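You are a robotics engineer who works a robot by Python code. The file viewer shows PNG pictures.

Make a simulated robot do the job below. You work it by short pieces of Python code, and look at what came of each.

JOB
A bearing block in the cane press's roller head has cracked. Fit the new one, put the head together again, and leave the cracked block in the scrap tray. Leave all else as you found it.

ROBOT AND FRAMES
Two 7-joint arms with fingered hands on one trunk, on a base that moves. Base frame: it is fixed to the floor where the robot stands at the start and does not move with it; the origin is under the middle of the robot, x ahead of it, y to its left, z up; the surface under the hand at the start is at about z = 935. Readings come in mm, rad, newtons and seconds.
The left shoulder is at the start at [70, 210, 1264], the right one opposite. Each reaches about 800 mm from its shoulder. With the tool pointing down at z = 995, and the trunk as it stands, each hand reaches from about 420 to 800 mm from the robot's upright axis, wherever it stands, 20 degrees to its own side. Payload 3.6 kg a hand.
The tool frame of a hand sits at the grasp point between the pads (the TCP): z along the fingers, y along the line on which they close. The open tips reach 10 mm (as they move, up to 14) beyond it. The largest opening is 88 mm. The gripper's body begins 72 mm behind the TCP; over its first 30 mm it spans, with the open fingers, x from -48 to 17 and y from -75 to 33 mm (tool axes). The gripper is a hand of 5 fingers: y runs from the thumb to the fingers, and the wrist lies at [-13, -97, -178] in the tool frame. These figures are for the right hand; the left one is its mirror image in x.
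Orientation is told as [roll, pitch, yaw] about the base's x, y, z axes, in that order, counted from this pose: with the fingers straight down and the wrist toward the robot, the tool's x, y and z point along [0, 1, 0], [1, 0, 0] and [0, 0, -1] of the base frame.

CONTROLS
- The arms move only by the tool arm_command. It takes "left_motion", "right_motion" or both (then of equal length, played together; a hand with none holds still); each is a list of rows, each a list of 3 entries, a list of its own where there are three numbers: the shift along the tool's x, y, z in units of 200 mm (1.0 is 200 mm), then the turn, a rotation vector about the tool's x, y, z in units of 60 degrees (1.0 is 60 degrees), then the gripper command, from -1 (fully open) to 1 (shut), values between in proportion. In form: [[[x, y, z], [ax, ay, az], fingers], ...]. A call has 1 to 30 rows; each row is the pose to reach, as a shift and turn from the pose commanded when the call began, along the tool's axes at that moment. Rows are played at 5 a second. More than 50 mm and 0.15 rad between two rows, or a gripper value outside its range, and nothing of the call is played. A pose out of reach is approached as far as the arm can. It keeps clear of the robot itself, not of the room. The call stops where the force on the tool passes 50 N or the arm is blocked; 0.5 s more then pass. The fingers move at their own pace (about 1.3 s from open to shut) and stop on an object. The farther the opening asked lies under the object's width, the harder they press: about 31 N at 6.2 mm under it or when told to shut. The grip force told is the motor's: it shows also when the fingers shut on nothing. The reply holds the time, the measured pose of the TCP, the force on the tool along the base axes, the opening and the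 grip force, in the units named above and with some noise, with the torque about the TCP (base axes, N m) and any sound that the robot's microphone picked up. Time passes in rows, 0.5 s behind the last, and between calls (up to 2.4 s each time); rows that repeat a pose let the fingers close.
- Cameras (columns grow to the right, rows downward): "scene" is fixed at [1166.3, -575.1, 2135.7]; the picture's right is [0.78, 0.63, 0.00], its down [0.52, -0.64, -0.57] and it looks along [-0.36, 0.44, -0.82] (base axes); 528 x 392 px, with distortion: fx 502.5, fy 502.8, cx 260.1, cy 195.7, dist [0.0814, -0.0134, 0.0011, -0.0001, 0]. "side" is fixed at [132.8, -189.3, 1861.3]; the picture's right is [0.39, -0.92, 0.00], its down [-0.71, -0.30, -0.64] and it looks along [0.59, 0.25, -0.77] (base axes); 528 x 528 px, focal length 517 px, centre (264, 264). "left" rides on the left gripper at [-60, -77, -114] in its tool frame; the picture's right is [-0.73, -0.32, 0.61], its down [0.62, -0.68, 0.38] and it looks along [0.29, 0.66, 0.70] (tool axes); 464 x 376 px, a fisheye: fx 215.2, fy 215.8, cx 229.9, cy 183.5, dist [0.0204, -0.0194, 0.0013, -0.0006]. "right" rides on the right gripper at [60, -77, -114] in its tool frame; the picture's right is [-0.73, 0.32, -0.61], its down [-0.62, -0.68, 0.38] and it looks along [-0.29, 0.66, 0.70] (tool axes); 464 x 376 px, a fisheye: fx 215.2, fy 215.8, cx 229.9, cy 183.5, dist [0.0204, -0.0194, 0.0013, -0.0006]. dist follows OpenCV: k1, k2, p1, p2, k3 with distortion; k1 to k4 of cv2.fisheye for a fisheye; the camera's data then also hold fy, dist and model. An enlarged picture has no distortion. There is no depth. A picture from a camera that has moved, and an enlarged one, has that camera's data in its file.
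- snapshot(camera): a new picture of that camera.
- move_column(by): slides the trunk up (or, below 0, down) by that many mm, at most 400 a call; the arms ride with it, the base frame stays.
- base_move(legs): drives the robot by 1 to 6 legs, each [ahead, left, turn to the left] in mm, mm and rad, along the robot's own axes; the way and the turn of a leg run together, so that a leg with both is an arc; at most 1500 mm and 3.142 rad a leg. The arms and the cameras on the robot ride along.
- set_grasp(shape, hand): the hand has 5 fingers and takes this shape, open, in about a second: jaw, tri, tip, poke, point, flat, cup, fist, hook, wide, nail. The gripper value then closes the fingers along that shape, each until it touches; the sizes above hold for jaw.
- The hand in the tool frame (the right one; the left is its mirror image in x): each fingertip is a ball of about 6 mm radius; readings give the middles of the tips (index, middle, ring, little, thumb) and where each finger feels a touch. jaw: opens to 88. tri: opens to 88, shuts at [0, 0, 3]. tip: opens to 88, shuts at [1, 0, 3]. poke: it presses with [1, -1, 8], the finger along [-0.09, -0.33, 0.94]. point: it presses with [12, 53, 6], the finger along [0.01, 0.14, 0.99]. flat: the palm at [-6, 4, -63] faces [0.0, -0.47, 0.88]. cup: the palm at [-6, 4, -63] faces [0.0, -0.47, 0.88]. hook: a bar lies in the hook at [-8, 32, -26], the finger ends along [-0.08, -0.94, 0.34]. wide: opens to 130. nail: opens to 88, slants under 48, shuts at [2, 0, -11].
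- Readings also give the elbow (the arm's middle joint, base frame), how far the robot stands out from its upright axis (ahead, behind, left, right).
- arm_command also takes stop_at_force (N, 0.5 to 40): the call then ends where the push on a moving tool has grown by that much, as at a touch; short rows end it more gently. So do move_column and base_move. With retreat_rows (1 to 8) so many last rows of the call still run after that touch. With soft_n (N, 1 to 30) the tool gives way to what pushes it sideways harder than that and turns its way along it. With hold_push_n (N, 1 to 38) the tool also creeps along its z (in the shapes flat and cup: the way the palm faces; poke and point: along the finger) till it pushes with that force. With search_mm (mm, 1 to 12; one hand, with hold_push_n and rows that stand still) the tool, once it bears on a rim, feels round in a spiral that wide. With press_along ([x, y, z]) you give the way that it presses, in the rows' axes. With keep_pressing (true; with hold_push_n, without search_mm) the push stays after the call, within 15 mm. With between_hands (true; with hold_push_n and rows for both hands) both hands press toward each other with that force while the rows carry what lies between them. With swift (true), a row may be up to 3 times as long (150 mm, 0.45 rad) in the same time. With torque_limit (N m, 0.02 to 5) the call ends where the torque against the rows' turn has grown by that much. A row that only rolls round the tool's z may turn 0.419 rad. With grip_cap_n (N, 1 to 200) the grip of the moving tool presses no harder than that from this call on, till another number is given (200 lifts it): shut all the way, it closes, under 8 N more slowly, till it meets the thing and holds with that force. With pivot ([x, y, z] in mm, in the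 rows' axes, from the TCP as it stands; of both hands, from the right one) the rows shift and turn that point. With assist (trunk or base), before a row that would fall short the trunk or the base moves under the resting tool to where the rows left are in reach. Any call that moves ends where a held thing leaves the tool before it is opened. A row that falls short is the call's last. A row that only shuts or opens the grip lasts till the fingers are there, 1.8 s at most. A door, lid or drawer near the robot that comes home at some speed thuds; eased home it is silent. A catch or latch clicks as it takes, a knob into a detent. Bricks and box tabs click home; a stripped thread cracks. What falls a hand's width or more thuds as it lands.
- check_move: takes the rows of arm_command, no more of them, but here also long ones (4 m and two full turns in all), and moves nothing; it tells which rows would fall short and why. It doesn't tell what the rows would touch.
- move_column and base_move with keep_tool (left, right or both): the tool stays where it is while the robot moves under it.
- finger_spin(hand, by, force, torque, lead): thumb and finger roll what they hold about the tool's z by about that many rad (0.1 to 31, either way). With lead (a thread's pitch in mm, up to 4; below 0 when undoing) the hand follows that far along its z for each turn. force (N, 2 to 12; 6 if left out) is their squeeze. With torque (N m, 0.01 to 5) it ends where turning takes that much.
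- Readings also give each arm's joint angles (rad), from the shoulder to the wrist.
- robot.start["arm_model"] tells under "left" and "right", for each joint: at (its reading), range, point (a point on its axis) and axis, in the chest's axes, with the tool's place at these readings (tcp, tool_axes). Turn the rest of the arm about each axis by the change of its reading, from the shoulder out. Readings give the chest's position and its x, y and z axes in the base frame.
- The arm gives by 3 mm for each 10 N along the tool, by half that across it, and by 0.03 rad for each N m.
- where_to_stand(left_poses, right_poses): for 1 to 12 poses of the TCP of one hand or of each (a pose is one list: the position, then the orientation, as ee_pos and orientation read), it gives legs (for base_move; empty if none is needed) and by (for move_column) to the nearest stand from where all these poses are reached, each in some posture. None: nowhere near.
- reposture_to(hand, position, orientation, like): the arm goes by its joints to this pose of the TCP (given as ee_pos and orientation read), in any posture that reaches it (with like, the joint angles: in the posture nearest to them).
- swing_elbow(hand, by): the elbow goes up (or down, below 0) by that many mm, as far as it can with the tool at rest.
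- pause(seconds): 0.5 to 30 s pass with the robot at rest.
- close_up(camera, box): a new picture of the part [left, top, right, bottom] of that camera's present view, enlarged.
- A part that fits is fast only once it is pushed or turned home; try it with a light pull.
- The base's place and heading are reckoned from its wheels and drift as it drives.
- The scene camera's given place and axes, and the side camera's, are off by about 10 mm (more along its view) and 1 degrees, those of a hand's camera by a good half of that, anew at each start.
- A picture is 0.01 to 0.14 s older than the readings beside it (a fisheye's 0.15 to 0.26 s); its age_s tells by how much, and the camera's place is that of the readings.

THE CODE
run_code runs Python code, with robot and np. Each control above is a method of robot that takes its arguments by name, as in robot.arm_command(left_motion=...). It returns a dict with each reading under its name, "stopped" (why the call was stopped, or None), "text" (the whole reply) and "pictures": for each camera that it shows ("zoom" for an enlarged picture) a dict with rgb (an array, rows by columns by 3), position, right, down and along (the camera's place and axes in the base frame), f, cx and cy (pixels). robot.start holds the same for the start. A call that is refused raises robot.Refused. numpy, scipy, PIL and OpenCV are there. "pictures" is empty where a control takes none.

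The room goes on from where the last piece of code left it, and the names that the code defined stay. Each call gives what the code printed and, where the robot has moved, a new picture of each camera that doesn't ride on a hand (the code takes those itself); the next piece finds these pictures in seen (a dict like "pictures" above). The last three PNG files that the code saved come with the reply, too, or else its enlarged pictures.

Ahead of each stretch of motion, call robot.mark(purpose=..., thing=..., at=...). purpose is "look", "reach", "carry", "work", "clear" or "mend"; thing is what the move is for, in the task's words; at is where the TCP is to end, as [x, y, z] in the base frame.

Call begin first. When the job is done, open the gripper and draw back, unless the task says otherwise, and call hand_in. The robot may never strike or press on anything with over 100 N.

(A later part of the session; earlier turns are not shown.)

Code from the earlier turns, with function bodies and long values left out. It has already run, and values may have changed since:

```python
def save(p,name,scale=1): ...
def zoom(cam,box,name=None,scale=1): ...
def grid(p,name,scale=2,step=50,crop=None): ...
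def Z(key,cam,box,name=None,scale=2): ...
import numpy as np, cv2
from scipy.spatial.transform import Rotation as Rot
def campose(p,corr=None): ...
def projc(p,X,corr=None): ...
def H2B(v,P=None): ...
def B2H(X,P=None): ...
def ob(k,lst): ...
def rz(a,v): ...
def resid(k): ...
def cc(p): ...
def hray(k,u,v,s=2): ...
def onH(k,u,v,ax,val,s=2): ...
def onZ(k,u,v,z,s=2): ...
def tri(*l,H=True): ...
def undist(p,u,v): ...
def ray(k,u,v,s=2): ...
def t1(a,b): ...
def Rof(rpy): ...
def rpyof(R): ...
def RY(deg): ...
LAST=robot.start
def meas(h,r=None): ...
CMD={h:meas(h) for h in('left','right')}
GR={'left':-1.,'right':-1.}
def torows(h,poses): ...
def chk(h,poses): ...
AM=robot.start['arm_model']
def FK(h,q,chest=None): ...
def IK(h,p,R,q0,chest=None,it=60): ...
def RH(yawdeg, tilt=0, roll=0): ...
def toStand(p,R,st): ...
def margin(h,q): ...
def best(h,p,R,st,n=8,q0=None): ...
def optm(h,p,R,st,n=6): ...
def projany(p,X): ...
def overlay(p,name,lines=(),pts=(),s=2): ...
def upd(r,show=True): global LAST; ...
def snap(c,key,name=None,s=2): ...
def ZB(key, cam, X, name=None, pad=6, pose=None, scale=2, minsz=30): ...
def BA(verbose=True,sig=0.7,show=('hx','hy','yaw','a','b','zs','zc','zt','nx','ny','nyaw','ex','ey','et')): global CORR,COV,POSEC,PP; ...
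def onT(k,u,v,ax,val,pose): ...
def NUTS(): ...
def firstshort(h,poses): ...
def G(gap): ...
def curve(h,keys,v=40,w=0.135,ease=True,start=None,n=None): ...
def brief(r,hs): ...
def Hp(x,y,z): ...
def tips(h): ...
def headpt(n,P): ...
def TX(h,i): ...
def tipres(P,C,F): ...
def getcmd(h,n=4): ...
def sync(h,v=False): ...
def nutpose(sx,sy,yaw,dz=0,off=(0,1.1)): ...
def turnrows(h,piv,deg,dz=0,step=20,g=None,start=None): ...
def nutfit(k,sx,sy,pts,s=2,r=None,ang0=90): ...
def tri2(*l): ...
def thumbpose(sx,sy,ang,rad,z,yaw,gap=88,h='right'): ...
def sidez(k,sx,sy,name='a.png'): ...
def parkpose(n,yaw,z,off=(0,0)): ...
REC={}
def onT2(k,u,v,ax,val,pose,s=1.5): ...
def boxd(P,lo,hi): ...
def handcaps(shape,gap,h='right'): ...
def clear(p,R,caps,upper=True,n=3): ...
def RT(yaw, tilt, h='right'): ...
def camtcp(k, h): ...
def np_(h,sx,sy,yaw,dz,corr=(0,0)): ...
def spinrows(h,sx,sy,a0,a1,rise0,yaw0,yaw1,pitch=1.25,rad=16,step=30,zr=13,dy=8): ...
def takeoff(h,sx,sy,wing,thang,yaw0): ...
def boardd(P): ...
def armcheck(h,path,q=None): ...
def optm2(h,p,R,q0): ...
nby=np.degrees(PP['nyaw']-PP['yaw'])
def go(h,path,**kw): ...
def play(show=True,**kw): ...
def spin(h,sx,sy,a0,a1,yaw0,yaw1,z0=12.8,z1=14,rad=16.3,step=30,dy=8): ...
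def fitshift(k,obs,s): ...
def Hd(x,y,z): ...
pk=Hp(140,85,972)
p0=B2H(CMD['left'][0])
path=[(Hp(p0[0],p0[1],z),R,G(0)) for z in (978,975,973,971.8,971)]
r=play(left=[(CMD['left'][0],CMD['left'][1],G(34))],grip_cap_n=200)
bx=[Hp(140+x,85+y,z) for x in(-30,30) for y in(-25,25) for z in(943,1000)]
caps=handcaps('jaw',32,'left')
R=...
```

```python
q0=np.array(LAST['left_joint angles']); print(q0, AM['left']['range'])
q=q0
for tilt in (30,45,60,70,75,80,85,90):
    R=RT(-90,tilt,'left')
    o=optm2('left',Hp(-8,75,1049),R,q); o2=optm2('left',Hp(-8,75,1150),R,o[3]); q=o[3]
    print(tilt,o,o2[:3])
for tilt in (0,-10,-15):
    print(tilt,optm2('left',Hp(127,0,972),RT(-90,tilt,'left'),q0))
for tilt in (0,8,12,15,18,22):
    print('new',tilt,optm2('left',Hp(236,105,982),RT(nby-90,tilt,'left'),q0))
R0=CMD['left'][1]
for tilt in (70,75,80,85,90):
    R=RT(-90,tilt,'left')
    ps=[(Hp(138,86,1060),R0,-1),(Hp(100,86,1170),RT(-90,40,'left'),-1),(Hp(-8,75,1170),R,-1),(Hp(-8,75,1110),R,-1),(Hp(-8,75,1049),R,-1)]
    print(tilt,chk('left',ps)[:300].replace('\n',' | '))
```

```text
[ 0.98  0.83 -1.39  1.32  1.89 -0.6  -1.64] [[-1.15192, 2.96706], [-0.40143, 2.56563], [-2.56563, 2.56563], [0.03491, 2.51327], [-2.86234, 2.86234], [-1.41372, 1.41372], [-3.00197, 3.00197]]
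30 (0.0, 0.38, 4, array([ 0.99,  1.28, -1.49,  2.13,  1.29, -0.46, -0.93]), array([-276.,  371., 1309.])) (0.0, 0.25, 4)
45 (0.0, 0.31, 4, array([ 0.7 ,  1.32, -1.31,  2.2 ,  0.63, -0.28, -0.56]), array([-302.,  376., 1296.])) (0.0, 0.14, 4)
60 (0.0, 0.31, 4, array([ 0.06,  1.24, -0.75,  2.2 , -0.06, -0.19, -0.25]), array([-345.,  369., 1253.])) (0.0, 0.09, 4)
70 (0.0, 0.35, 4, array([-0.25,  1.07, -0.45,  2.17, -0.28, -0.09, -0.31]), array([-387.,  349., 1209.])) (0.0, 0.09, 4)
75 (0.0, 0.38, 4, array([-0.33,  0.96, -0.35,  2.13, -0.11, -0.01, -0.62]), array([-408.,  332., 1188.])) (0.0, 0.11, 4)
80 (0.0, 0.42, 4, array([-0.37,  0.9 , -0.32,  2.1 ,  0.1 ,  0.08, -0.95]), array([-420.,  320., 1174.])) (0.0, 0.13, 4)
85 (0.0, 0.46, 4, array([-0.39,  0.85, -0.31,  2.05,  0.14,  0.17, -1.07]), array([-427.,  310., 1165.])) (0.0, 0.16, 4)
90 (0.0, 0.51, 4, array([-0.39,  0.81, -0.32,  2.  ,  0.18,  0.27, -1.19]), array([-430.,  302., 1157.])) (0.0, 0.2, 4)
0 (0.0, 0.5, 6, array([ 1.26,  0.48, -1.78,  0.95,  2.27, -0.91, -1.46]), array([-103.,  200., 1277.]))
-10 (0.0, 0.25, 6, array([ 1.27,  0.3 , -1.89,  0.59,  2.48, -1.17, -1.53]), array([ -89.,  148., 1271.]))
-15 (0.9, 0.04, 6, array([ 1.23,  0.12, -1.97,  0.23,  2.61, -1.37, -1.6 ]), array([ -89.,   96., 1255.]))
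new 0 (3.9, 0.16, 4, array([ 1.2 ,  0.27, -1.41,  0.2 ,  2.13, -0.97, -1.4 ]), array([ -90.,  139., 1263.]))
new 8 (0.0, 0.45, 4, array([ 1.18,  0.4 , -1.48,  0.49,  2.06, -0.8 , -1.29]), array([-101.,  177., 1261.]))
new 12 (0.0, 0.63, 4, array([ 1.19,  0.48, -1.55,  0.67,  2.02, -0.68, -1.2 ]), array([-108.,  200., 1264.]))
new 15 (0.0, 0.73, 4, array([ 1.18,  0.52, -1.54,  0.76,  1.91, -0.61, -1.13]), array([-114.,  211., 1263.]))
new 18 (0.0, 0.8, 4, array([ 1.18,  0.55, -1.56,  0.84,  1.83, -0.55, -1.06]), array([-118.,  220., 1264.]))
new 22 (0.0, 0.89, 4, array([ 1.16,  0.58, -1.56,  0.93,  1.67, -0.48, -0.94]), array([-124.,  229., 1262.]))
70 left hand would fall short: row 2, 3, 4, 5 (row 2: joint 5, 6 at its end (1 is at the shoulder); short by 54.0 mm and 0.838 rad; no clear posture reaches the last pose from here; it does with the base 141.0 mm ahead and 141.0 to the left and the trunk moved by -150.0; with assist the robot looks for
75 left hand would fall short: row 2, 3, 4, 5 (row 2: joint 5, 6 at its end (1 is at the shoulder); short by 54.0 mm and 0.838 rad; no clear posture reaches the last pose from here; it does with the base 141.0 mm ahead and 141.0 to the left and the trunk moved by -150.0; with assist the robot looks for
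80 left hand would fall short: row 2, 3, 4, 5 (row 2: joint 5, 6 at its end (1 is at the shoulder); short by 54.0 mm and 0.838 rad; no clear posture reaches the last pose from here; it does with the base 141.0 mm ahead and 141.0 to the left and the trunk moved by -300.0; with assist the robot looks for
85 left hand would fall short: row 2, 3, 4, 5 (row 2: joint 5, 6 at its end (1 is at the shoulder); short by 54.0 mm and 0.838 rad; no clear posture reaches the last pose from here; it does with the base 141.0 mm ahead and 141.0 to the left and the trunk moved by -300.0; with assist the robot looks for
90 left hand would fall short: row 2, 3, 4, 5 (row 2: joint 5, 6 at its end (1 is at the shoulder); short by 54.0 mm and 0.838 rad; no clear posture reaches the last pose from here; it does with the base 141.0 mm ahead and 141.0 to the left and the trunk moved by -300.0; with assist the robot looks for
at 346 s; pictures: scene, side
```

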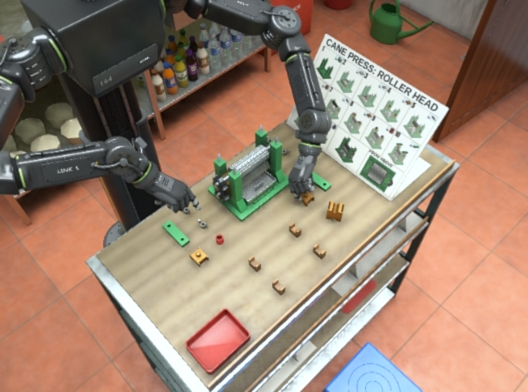

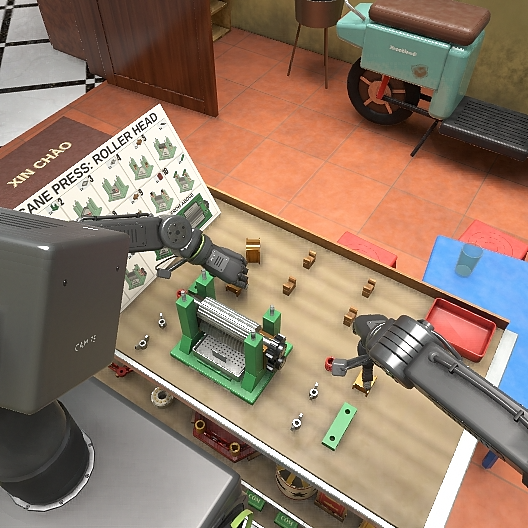

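```python
R0=CMD['left'][1]
print(B2H(CMD['left'][0]), np.degrees(Rot.from_matrix(R0.T@RT(-90,27,'left')).magnitude()))
for tilt in (70,80,90):
    R=RT(-90,tilt,'left')
    path=curve('left',[(Hp(138,86,1060),R0,-1),(Hp(100,86,1170),RT(-90,40,'left'),-1),(Hp(-8,75,1170),R,-1),(Hp(-8,75,1049),R,-1)])
    print(tilt,len(path),chk('left',path)[:500].replace('\n',' | '))
    print(armcheck('left',path))
```

```text
[140.62  85.88 971.01] 101.5856673253305
Traceback (most recent call last):
  File "code112", line 6, in <module>
    print(tilt,len(path),chk('left',path)[:500].replace('\n',' | '))
                         ~~~^^^^^^^^^^^^^
  File "code16", line 14, in chk
    r=robot.check_move(**{h+'_motion':torows(h,poses)}); return r['text']
Refused: the rows must be a list of 1 to 30 entries
at 346 s; pictures: none, as the robot has not moved
```

```python
R0=np.array([[0,1,0],[1,0,0],[0,0,-1]],float).T
Rc=CMD['left'][1]
print(np.degrees(Rot.from_matrix(Rc.T@RT(-90,27,'left')).magnitude()))
# globals that the helpers rely on
import types,builtins
used=set()
for n_,f_ in list(globals().items()):
    if isinstance(f_,types.FunctionType):
        def walk(c):
            for nm in c.co_names: 
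                if nm in globals() and not isinstance(globals()[nm],(types.FunctionType,types.ModuleType,type)): used.add(nm)
            for k in c.co_consts:
                if isinstance(k,types.CodeType): walk(k)
        walk(f_.__code__)
print(sorted(used))
```

```text
0.25547724901629265
['AM', 'CAMS', 'CMD', 'CORR', 'COV', 'EXTRA', 'FREE', 'GR', 'LAST', 'OBS', 'OFF', 'OLD', 'PARK', 'PICS', 'POSEC', 'PP', 'R0', 'SG', 'T', 'TH', 'TOBS', 'a', 'b', 'bf', 'bn', 'rng', 'robot', 'tn', 'x', 'zc']
at 346 s; pictures: none, as the robot has not moved
```

```python
Rc=CMD['left'][1]
for tilt in (70,80,85,90):
    R=RT(-90,tilt,'left')
    path=curve('left',[(Hp(138,86,1060),Rc,-1),(Hp(100,86,1170),RT(-90,40,'left'),-1),(Hp(-8,75,1160),R,-1),(Hp(-8,75,1049),R,-1)])
    print(tilt,len(path),chk('left',path)[:400].replace('\n',' | '))
    print(armcheck('left',path))
    cp=handcaps('jaw',44,'left')
    print([ (k,B2H(Hp(-8,75,1049)+R@v).round(0)) for k,v in (('cam',np.array([-66,-90,-128])),('wrist',np.array([13,-97,-178])))])
```

```text
70 18 every row is in reach | left fingertips at the last pose, as now bent (base frame): [[597.0, 144.0, 1048.0], [563.0, 176.0, 1069.0], [562.0, 179.0, 1085.0], [560.0, 180.0, 1095.0], [604.0, 190.0, 1048.0]]
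board 85 cam 107 head 50 margin 0.07 err 0.000
[('cam', array([-151.,  165., 1031.])), ('wrist', array([-171.,  172., 1122.]))]
80 19 every row is in reach | left fingertips at the last pose, as now bent (base frame): [[597.0, 144.0, 1048.0], [560.0, 176.0, 1063.0], [556.0, 180.0, 1078.0], [553.0, 181.0, 1088.0], [604.0, 190.0, 1049.0]]
board 85 cam 95 head 50 margin 0.11 err 0.001
[('cam', array([-146.,  165., 1006.])), ('wrist', array([-181.,  172., 1093.]))]
85 20 every row is in reach | left fingertips at the last pose, as now bent (base frame): [[597.0, 144.0, 1049.0], [559.0, 176.0, 1059.0], [554.0, 180.0, 1074.0], [550.0, 182.0, 1083.0], [604.0, 190.0, 1049.0]]
board 85 cam 89 head 50 margin 0.13 err 0.000
[('cam', array([-141.,  165.,  994.])), ('wrist', array([-184.,  172., 1077.]))]
90 21 every row is in reach | left fingertips at the last pose, as now bent (base frame): [[597.0, 144.0, 1049.0], [558.0, 176.0, 1056.0], [552.0, 180.0, 1070.0], [547.0, 182.0, 1079.0], [604.0, 190.0, 1049.0]]
board 85 cam 82 head 50 margin 0.15 err 0.001
[('cam', array([-136.,  165.,  983.])), ('wrist', array([-186.,  172., 1062.]))]
at 348 s; pictures: scene, side
```

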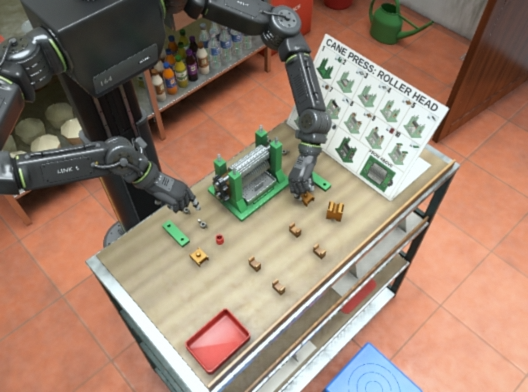

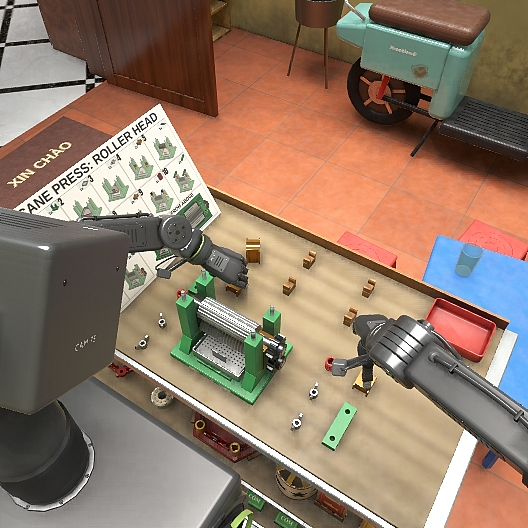

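```python
snap('side','side_n'); snap('scene','scene_n')
gb=[Hp(x_,y_,z_) for x_ in(-35,35) for y_ in(-125,-88) for z_ in(985,1090)]
ZB('gear0_side','side',gb,'a.png',pad=2); ZB('gear0_scene','scene',gb,'b.png',pad=2); 
sync('right',True); sync('left',True); tips('right')
pr=curve('right',[(Hp(12,-190,1160),RH(22),G(80)),(Hp(3,-80,1168),RH(5),G(76)),(Hp(0,-14,1145),RH(0),G(72)),(Hp(0,-10,1100),RH(0),G(70),25)],start=(CMD['right'][0],CMD['right'][1],-1))
pl=curve('left',[(Hp(140,87,1010),CMD['left'][1],G(40),25),(Hp(125,110,1090),RT(-90,33,'left'),G(60)),(Hp(100,140,1150),RT(-90,42,'left'),G(80))])
print(len(pr),len(pl),firstshort('right',pr),firstshort('left',pl))
print(armcheck('left',pl))
for p_,R_,g_ in pr: print(B2H(p_).round(0),clear(p_,R_,handcaps('jaw',(1-g_)*44,'right'),n=2))
print(clear(Hp(0,-10,1053),RH(0),handcaps('jaw',70,'right'),n=4),clear(Hp(0,-10,1053),RH(0),handcaps('jaw',44,'right'),n=6))
ZB('gear0_r','right',gb,'c.png',pad=2)
```

```text
sync right cmd-est [  20.9 -250.2 1130.1] mine [  20.6 -249.6 1130. ] meas [  20.1 -249.5 1128.9]
sync left cmd-est [140.7  85.3 971. ] mine [140.6  85.9 971. ] meas [140.5  84.4 970.6]
right [[-0.5, 48.9, 1.6], [-7.7, -3.9, -38.2], [-20.6, -5.4, -46.1], [-30.1, -6.9, -51.7], [-0.1, -49.4, 0.9]] q [1.59, 0.981, -1.805, 2.185, 1.0, -0.881, 0.794]
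10 7 (None, 'ok') (None, 'ok')
board 85 cam 109 head 50 margin 0.64 err 0.000
[  19. -235. 1140.] [('index-gear', 109.9), ('index2-gear', 114.8)]
[  14. -204. 1157.] [('index-gear', 99.5), ('index-post', 100.4)]
[  10. -170. 1163.] [('index-stud', 75.8), ('index2-stud', 80.0)]
[   6. -134. 1166.] [('index-stud', 51.5), ('index2-stud', 58.4)]
[   4.  -98. 1168.] [('index-stud', 35.0), ('thumb-stud', 40.0)]
[   2.  -61. 1166.] [('thumb-stud', 31.5), ('mid-stud', 31.8)]
[   0.  -22. 1153.] [('ring-stud', 32.8), ('little-stud', 35.3)]
[  -0.  -12. 1136.] [('little-stud', 27.0), ('ring-stud', 32.2)]
[  -0.  -10. 1113.] [('little-stud', 20.0), ('little-post', 22.5)]
[   0.  -10. 1100.] [('little-post', 13.7), ('little-stud', 17.9)]
[('little-post', 8.3), ('thumb2-roller', 8.9), ('thumb-roller', 9.6), ('ring-roller', 11.8)] [('ring-roller', -1.0), ('thumb-roller', -0.9), ('little-roller', -0.7), ('mid-roller', -0.2), ('index-roller', 0.3), ('thumb2-roller', 1.4)]
at 352 s; pictures: scene, side, a.png, b.png, c.png
```

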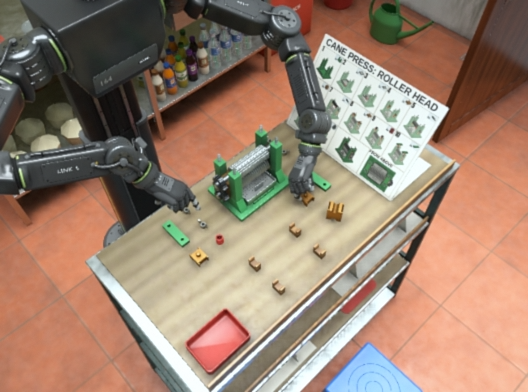

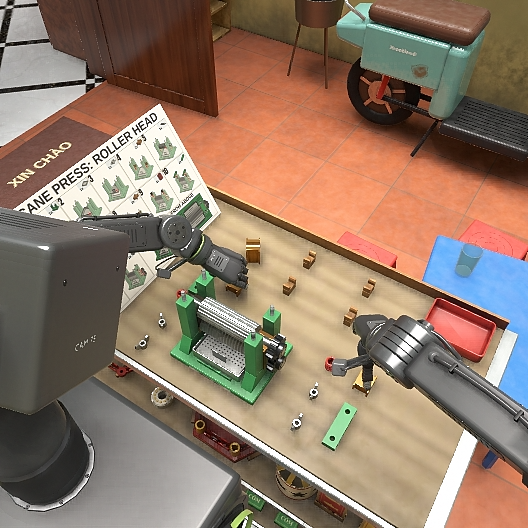

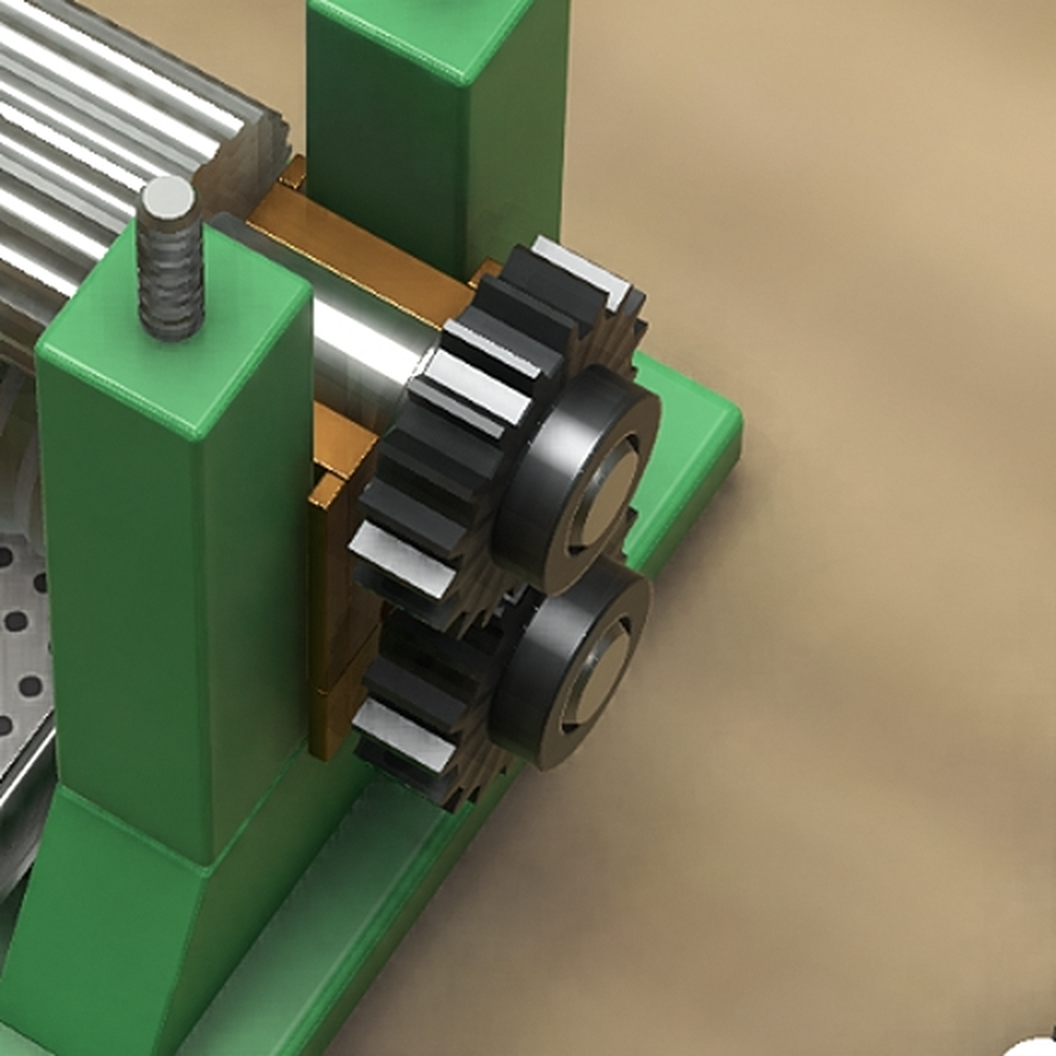

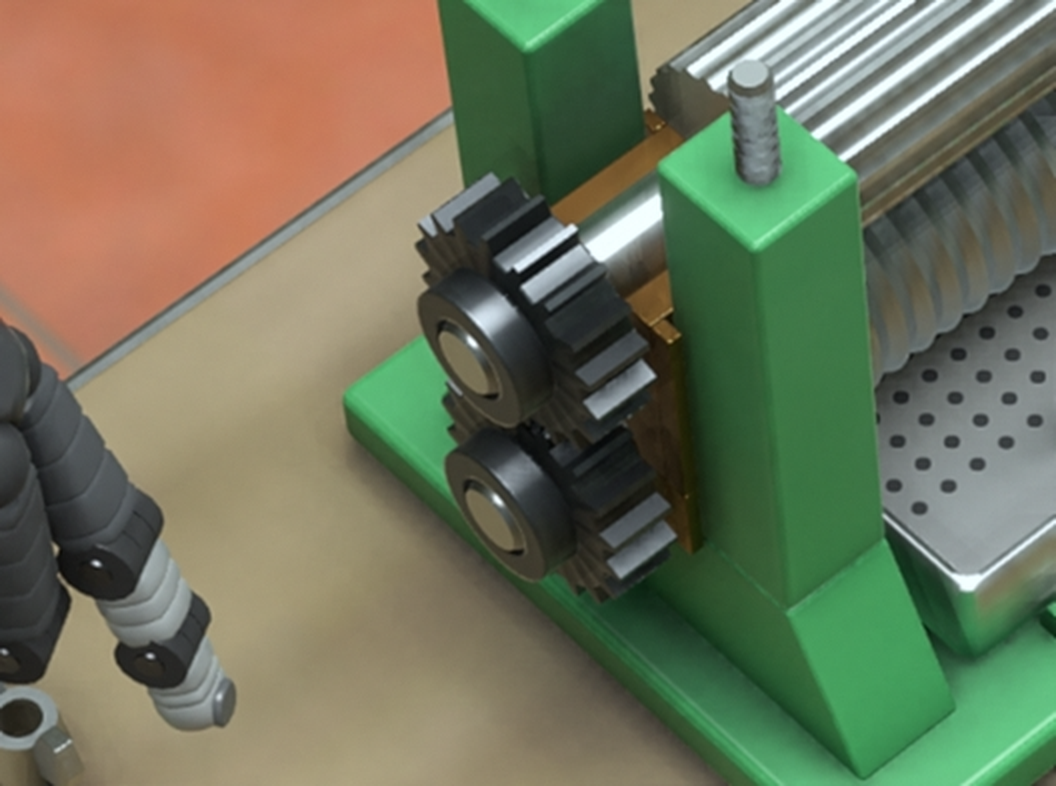

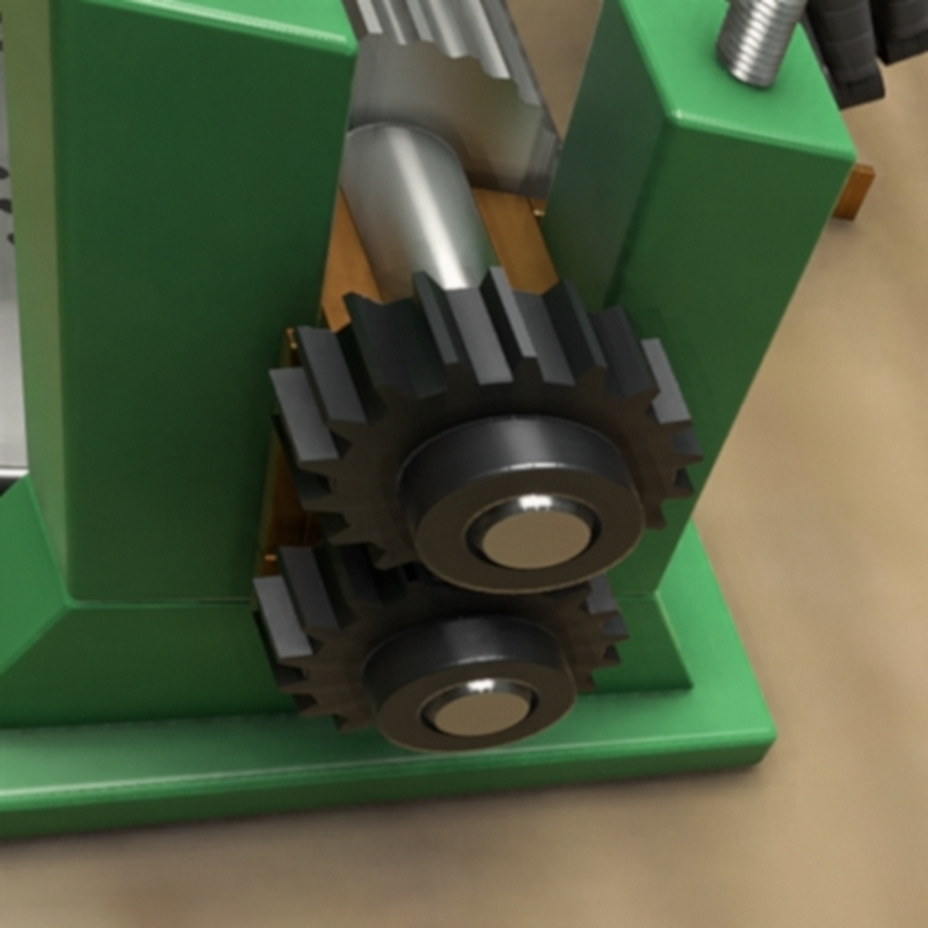

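```python
robot.mark(purpose='reach',thing='upper roller',at=list(map(float,Hp(0,-10,1053))))
r=robot.set_grasp(shape='jaw',hand='right'); upd(r,False); GR['right']=-1
sync('right')
pr=curve('right',[(Hp(12,-190,1156),RH(22),G(82)),(Hp(3,-80,1160),RH(5),G(76)),(Hp(0,-14,1138),RH(0),G(72)),(Hp(0,-10,1095),RH(0),G(70),25),(Hp(0,-10,1053),RH(0),G(68),18)])
pl=curve('left',[(Hp(140,87,1010),CMD['left'][1],G(40),20),(Hp(125,110,1090),RT(-90,33,'left'),G(60),25),(Hp(100,140,1150),RT(-90,42,'left'),G(86),20)])
print(len(pr),len(pl),firstshort('right',pr),firstshort('left',pl))
r=play(right=pr,left=pl,grip_cap_n=200)
sync('right',True); sync('left',True)
snap('right','r1','c.png')
bx=[Hp(x_,y_,z_) for x_ in(-50,50) for y_ in(-90,90) for z_ in(1030,1130)]
ZB('s1','side',bx,'a.png',pad=2); ZB('s2','scene',bx,'b.png',pad=2)
```

```text
12 10 (None, 'ok') (None, 'ok')
t356.3 left H=[  99.8  139.8 1150.1] cmdH=[ 100.  140. 1150.] rpyH=[ 42.1   0.2 -90.1] F_H=[-0.7 -0.1  0.6] T_H=[-0.03 -0.01 -0.01] gap=87.2 gf=0.1 stopped=None
t356.3 right H=[   0.2  -10.  1051.6] cmdH=[   0.  -10. 1053.] rpyH=[0.1 0.  0.2] F_H=[ 0.8  0.2 -0.4] T_H=[ 0.   -0.03  0.  ] gap=68.6 gf=0.0 stopped=None
   > left joints allow a turn about the tool's z of: [3.142, -0.349]
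   > right joints allow a turn about the tool's z of: [0.698, -1.222]
sync right cmd-est [  -0.   -10.2 1052.9] mine [   0.  -10. 1053.] meas [   0.2  -10.  1051.6]
sync left cmd-est [  99.3  139.5 1150.5] mine [ 100.  140. 1150.] meas [  99.8  139.8 1150.1]
at 356 s; pictures: scene, side, c.png, a.png, b.png
```

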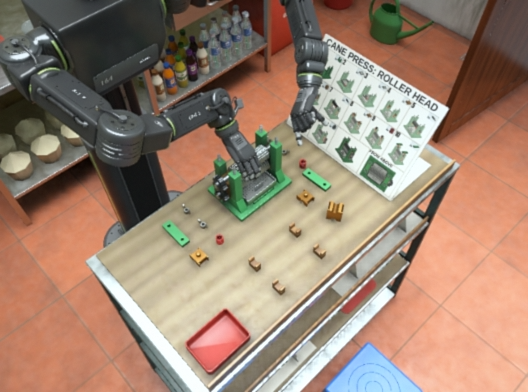

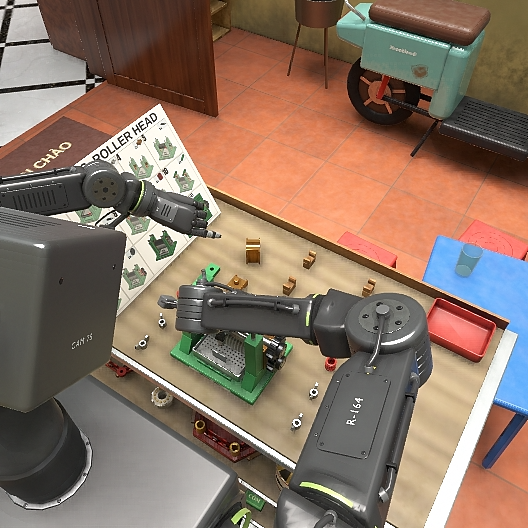

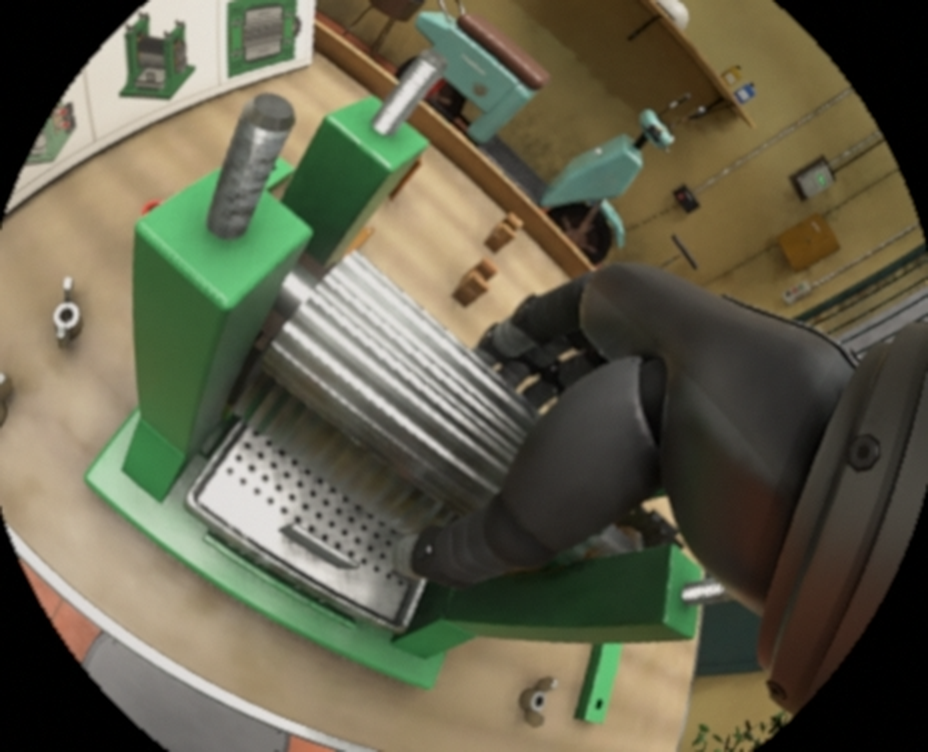

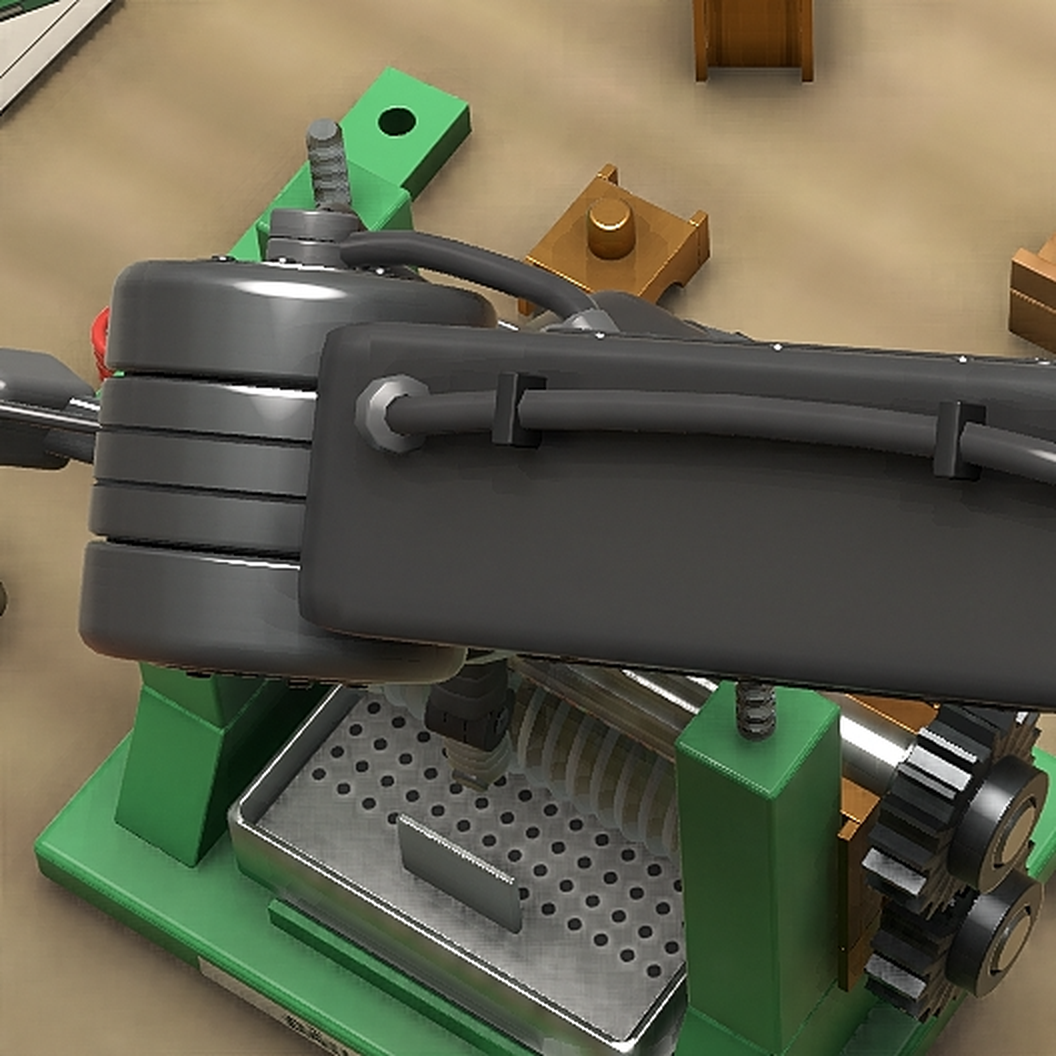

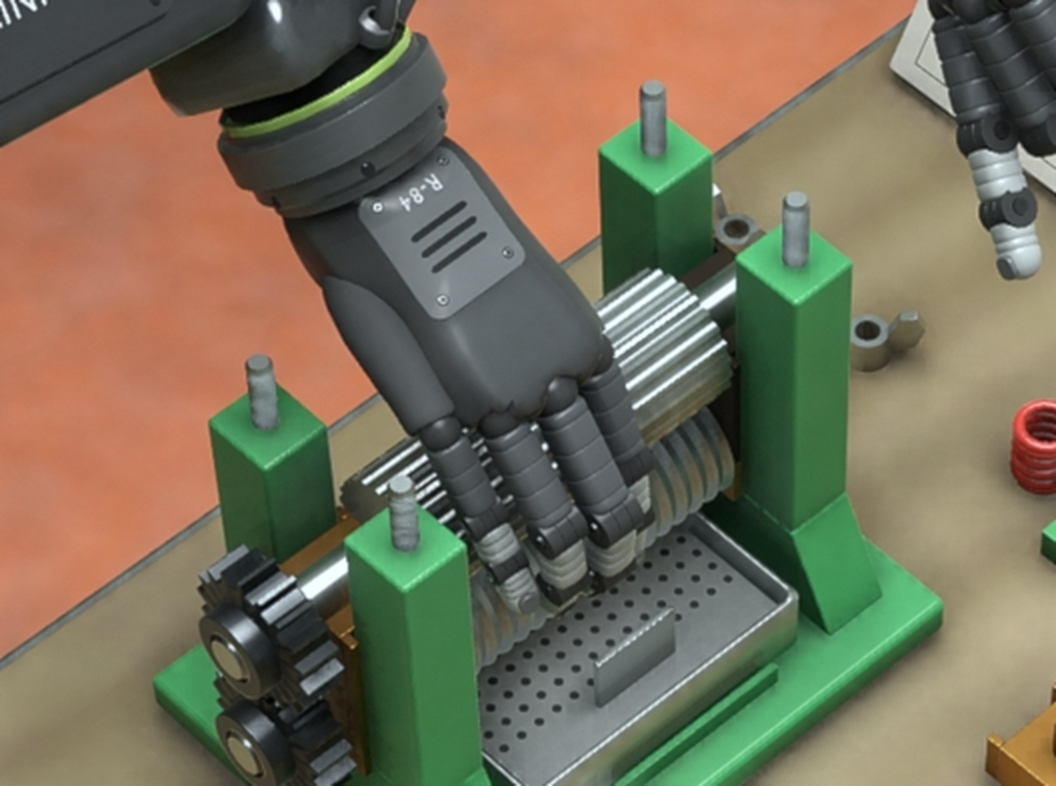

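```python
Rr=RH(0)
test=curve('right',[(Hp(0,-10,1150),Rr,0),(Hp(0,-60,1168),Rr,0),(Hp(0,-140,1168),Rr,0)])
print(firstshort('right',test),armcheck('right',test))
r=play(right=[(Hp(0,-10,1053),Rr,G(30))],grip_cap_n=200)
tips('right')
r=robot.pause(seconds=0.5); upd(r,False); brief(r,['right'])
ZB('s2','scene',bx,'b.png',pad=2); snap('right','r1','c.png')
```

```text
(None, 'ok') board 353 cam 283 head 87 margin 0.06 err 0.000
t357.1 right H=[   0.1  -10.5 1051.7] cmdH=[   0.  -10. 1053.] rpyH=[ 0.1  0.1 -0.4] F_H=[ 1.3 -0.5  1.3] T_H=[-0.02  0.03  0.  ] gap=38.0 gf=10.5 stopped=None
   > right_touch: [[5.1, 18.9, 1.6], [-9.0, 19.5, 1.2], [-23.3, 20.1, -1.3], -, [0.5, -22.3, -0.8]]
   > right joints allow a turn about the tool's z of: [0.698, -1.222]
right [[4.9, 22.7, 5.1], [-9.3, 24.3, 2.5], [-22.6, 23.7, -0.8], [-35.7, 27.4, -9.7], [-0.2, -27.2, 3.3]] q [1.492, -0.03, -1.939, 1.712, 0.792, -1.414, 1.948]
t357.6 right H=[   0.3   -9.9 1050.2] cmdH=[   0.  -10. 1053.] rpyH=[ 0.1  0.1 -0. ] F_H=[ 0.6 -0.  -0.4] T_H=[-0.02 -0.01  0.19] gap=31.4 gf=23.8 stopped=None
   > left_mean force: [-0.22, 0.22, 0.42]
   > right_mean force: [0.17, -0.33, -0.37]
   > right_touch: [[3.7, 18.9, 2.4], [-9.8, 18.8, 1.6], [-23.0, 19.7, -0.9], [-36.0, 21.0, -10.6], [0.0, -20.5, -0.8]]
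at 358 s; pictures: scene, side, b.png, c.png
```

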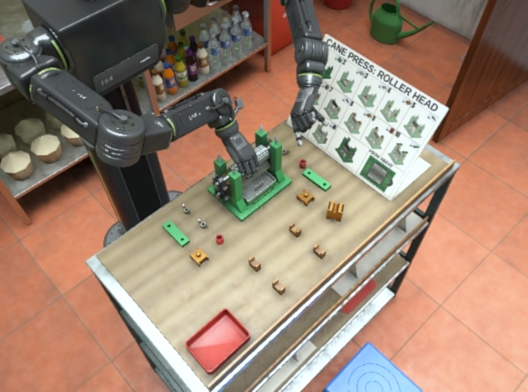

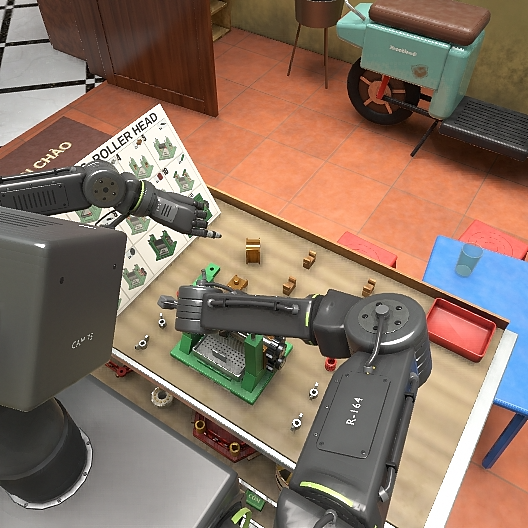

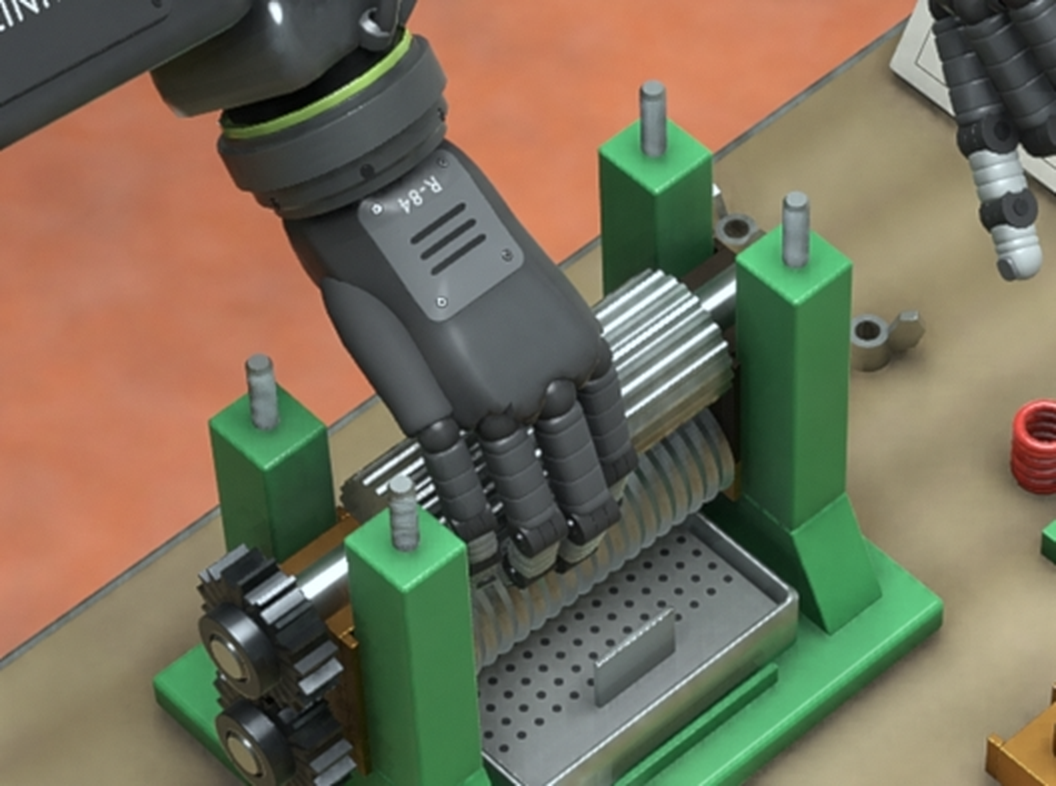

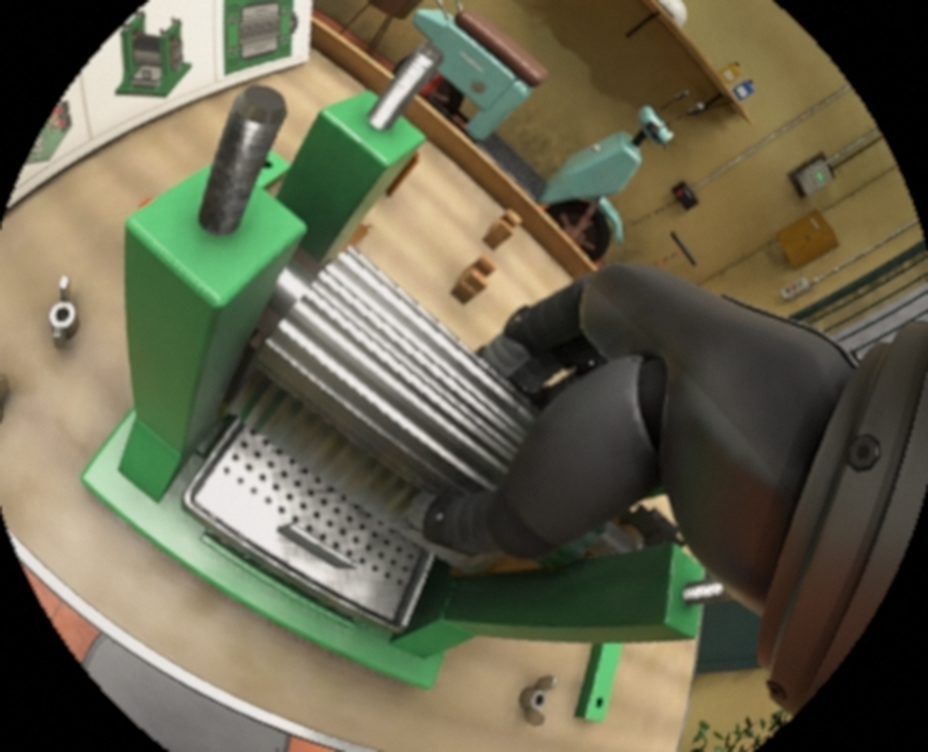

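```python
print(LAST['right_fingertips'],LAST['right_joint angles'])
sync('right',True); REC['roller_seat']=CMD['right']
robot.mark(purpose='carry',thing='upper roller',at=list(map(float,Hp(0,-140,1168))))
Rr=RH(0)
r=play(right=[(Hp(0,-10,z_),Rr,G(26)) for z_ in (1055,1059,1063,1067)],grip_cap_n=200)
tips('right')
ZB('s2','scene',bx,'b.png',pad=2); ZB('s1','side',bx,'a.png',pad=2); snap('right','r1','c.png')
```

```text
[[4.3, 20.6, 2.7], [-10.1, 22.2, 3.1], [-22.6, 22.5, -0.1], [-35.8, 23.7, -10.1], [0.4, -22.7, 2.5]] [1.491, -0.03, -1.941, 1.712, 0.791, -1.412, 1.948]
sync right cmd-est [  -0.   -10.2 1052.8] mine [   0.  -10. 1053.] meas [   0.3   -9.9 1050.2]
t359.1 right H=[   0.8   -8.5 1067.8] cmdH=[   0.  -10. 1067.] rpyH=[ 0.2  0.2 -0.3] F_H=[  0.   -0.8 -16. ] T_H=[ 0.03 -0.01  0.03] gap=29.7 gf=19.0 stopped=None
   > right_touch: [[4.6, 19.3, -0.1], [-8.9, 17.8, 2.2], [-23.0, 19.1, -0.1], [-35.6, 19.4, -9.9], [-0.2, -22.2, -1.4]]
   > right joints allow a turn about the tool's z of: [0.698, -1.222]
right [[5.2, 21.0, 2.3], [-9.3, 21.9, 4.1], [-22.6, 22.5, -0.1], [-35.7, 23.8, -9.6], [1.5, -25.6, 2.7]] q [1.529, -0.031, -1.925, 1.733, 0.829, -1.424, 1.951]
at 359 s; pictures: scene, side, b.png, a.png, c.png
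```

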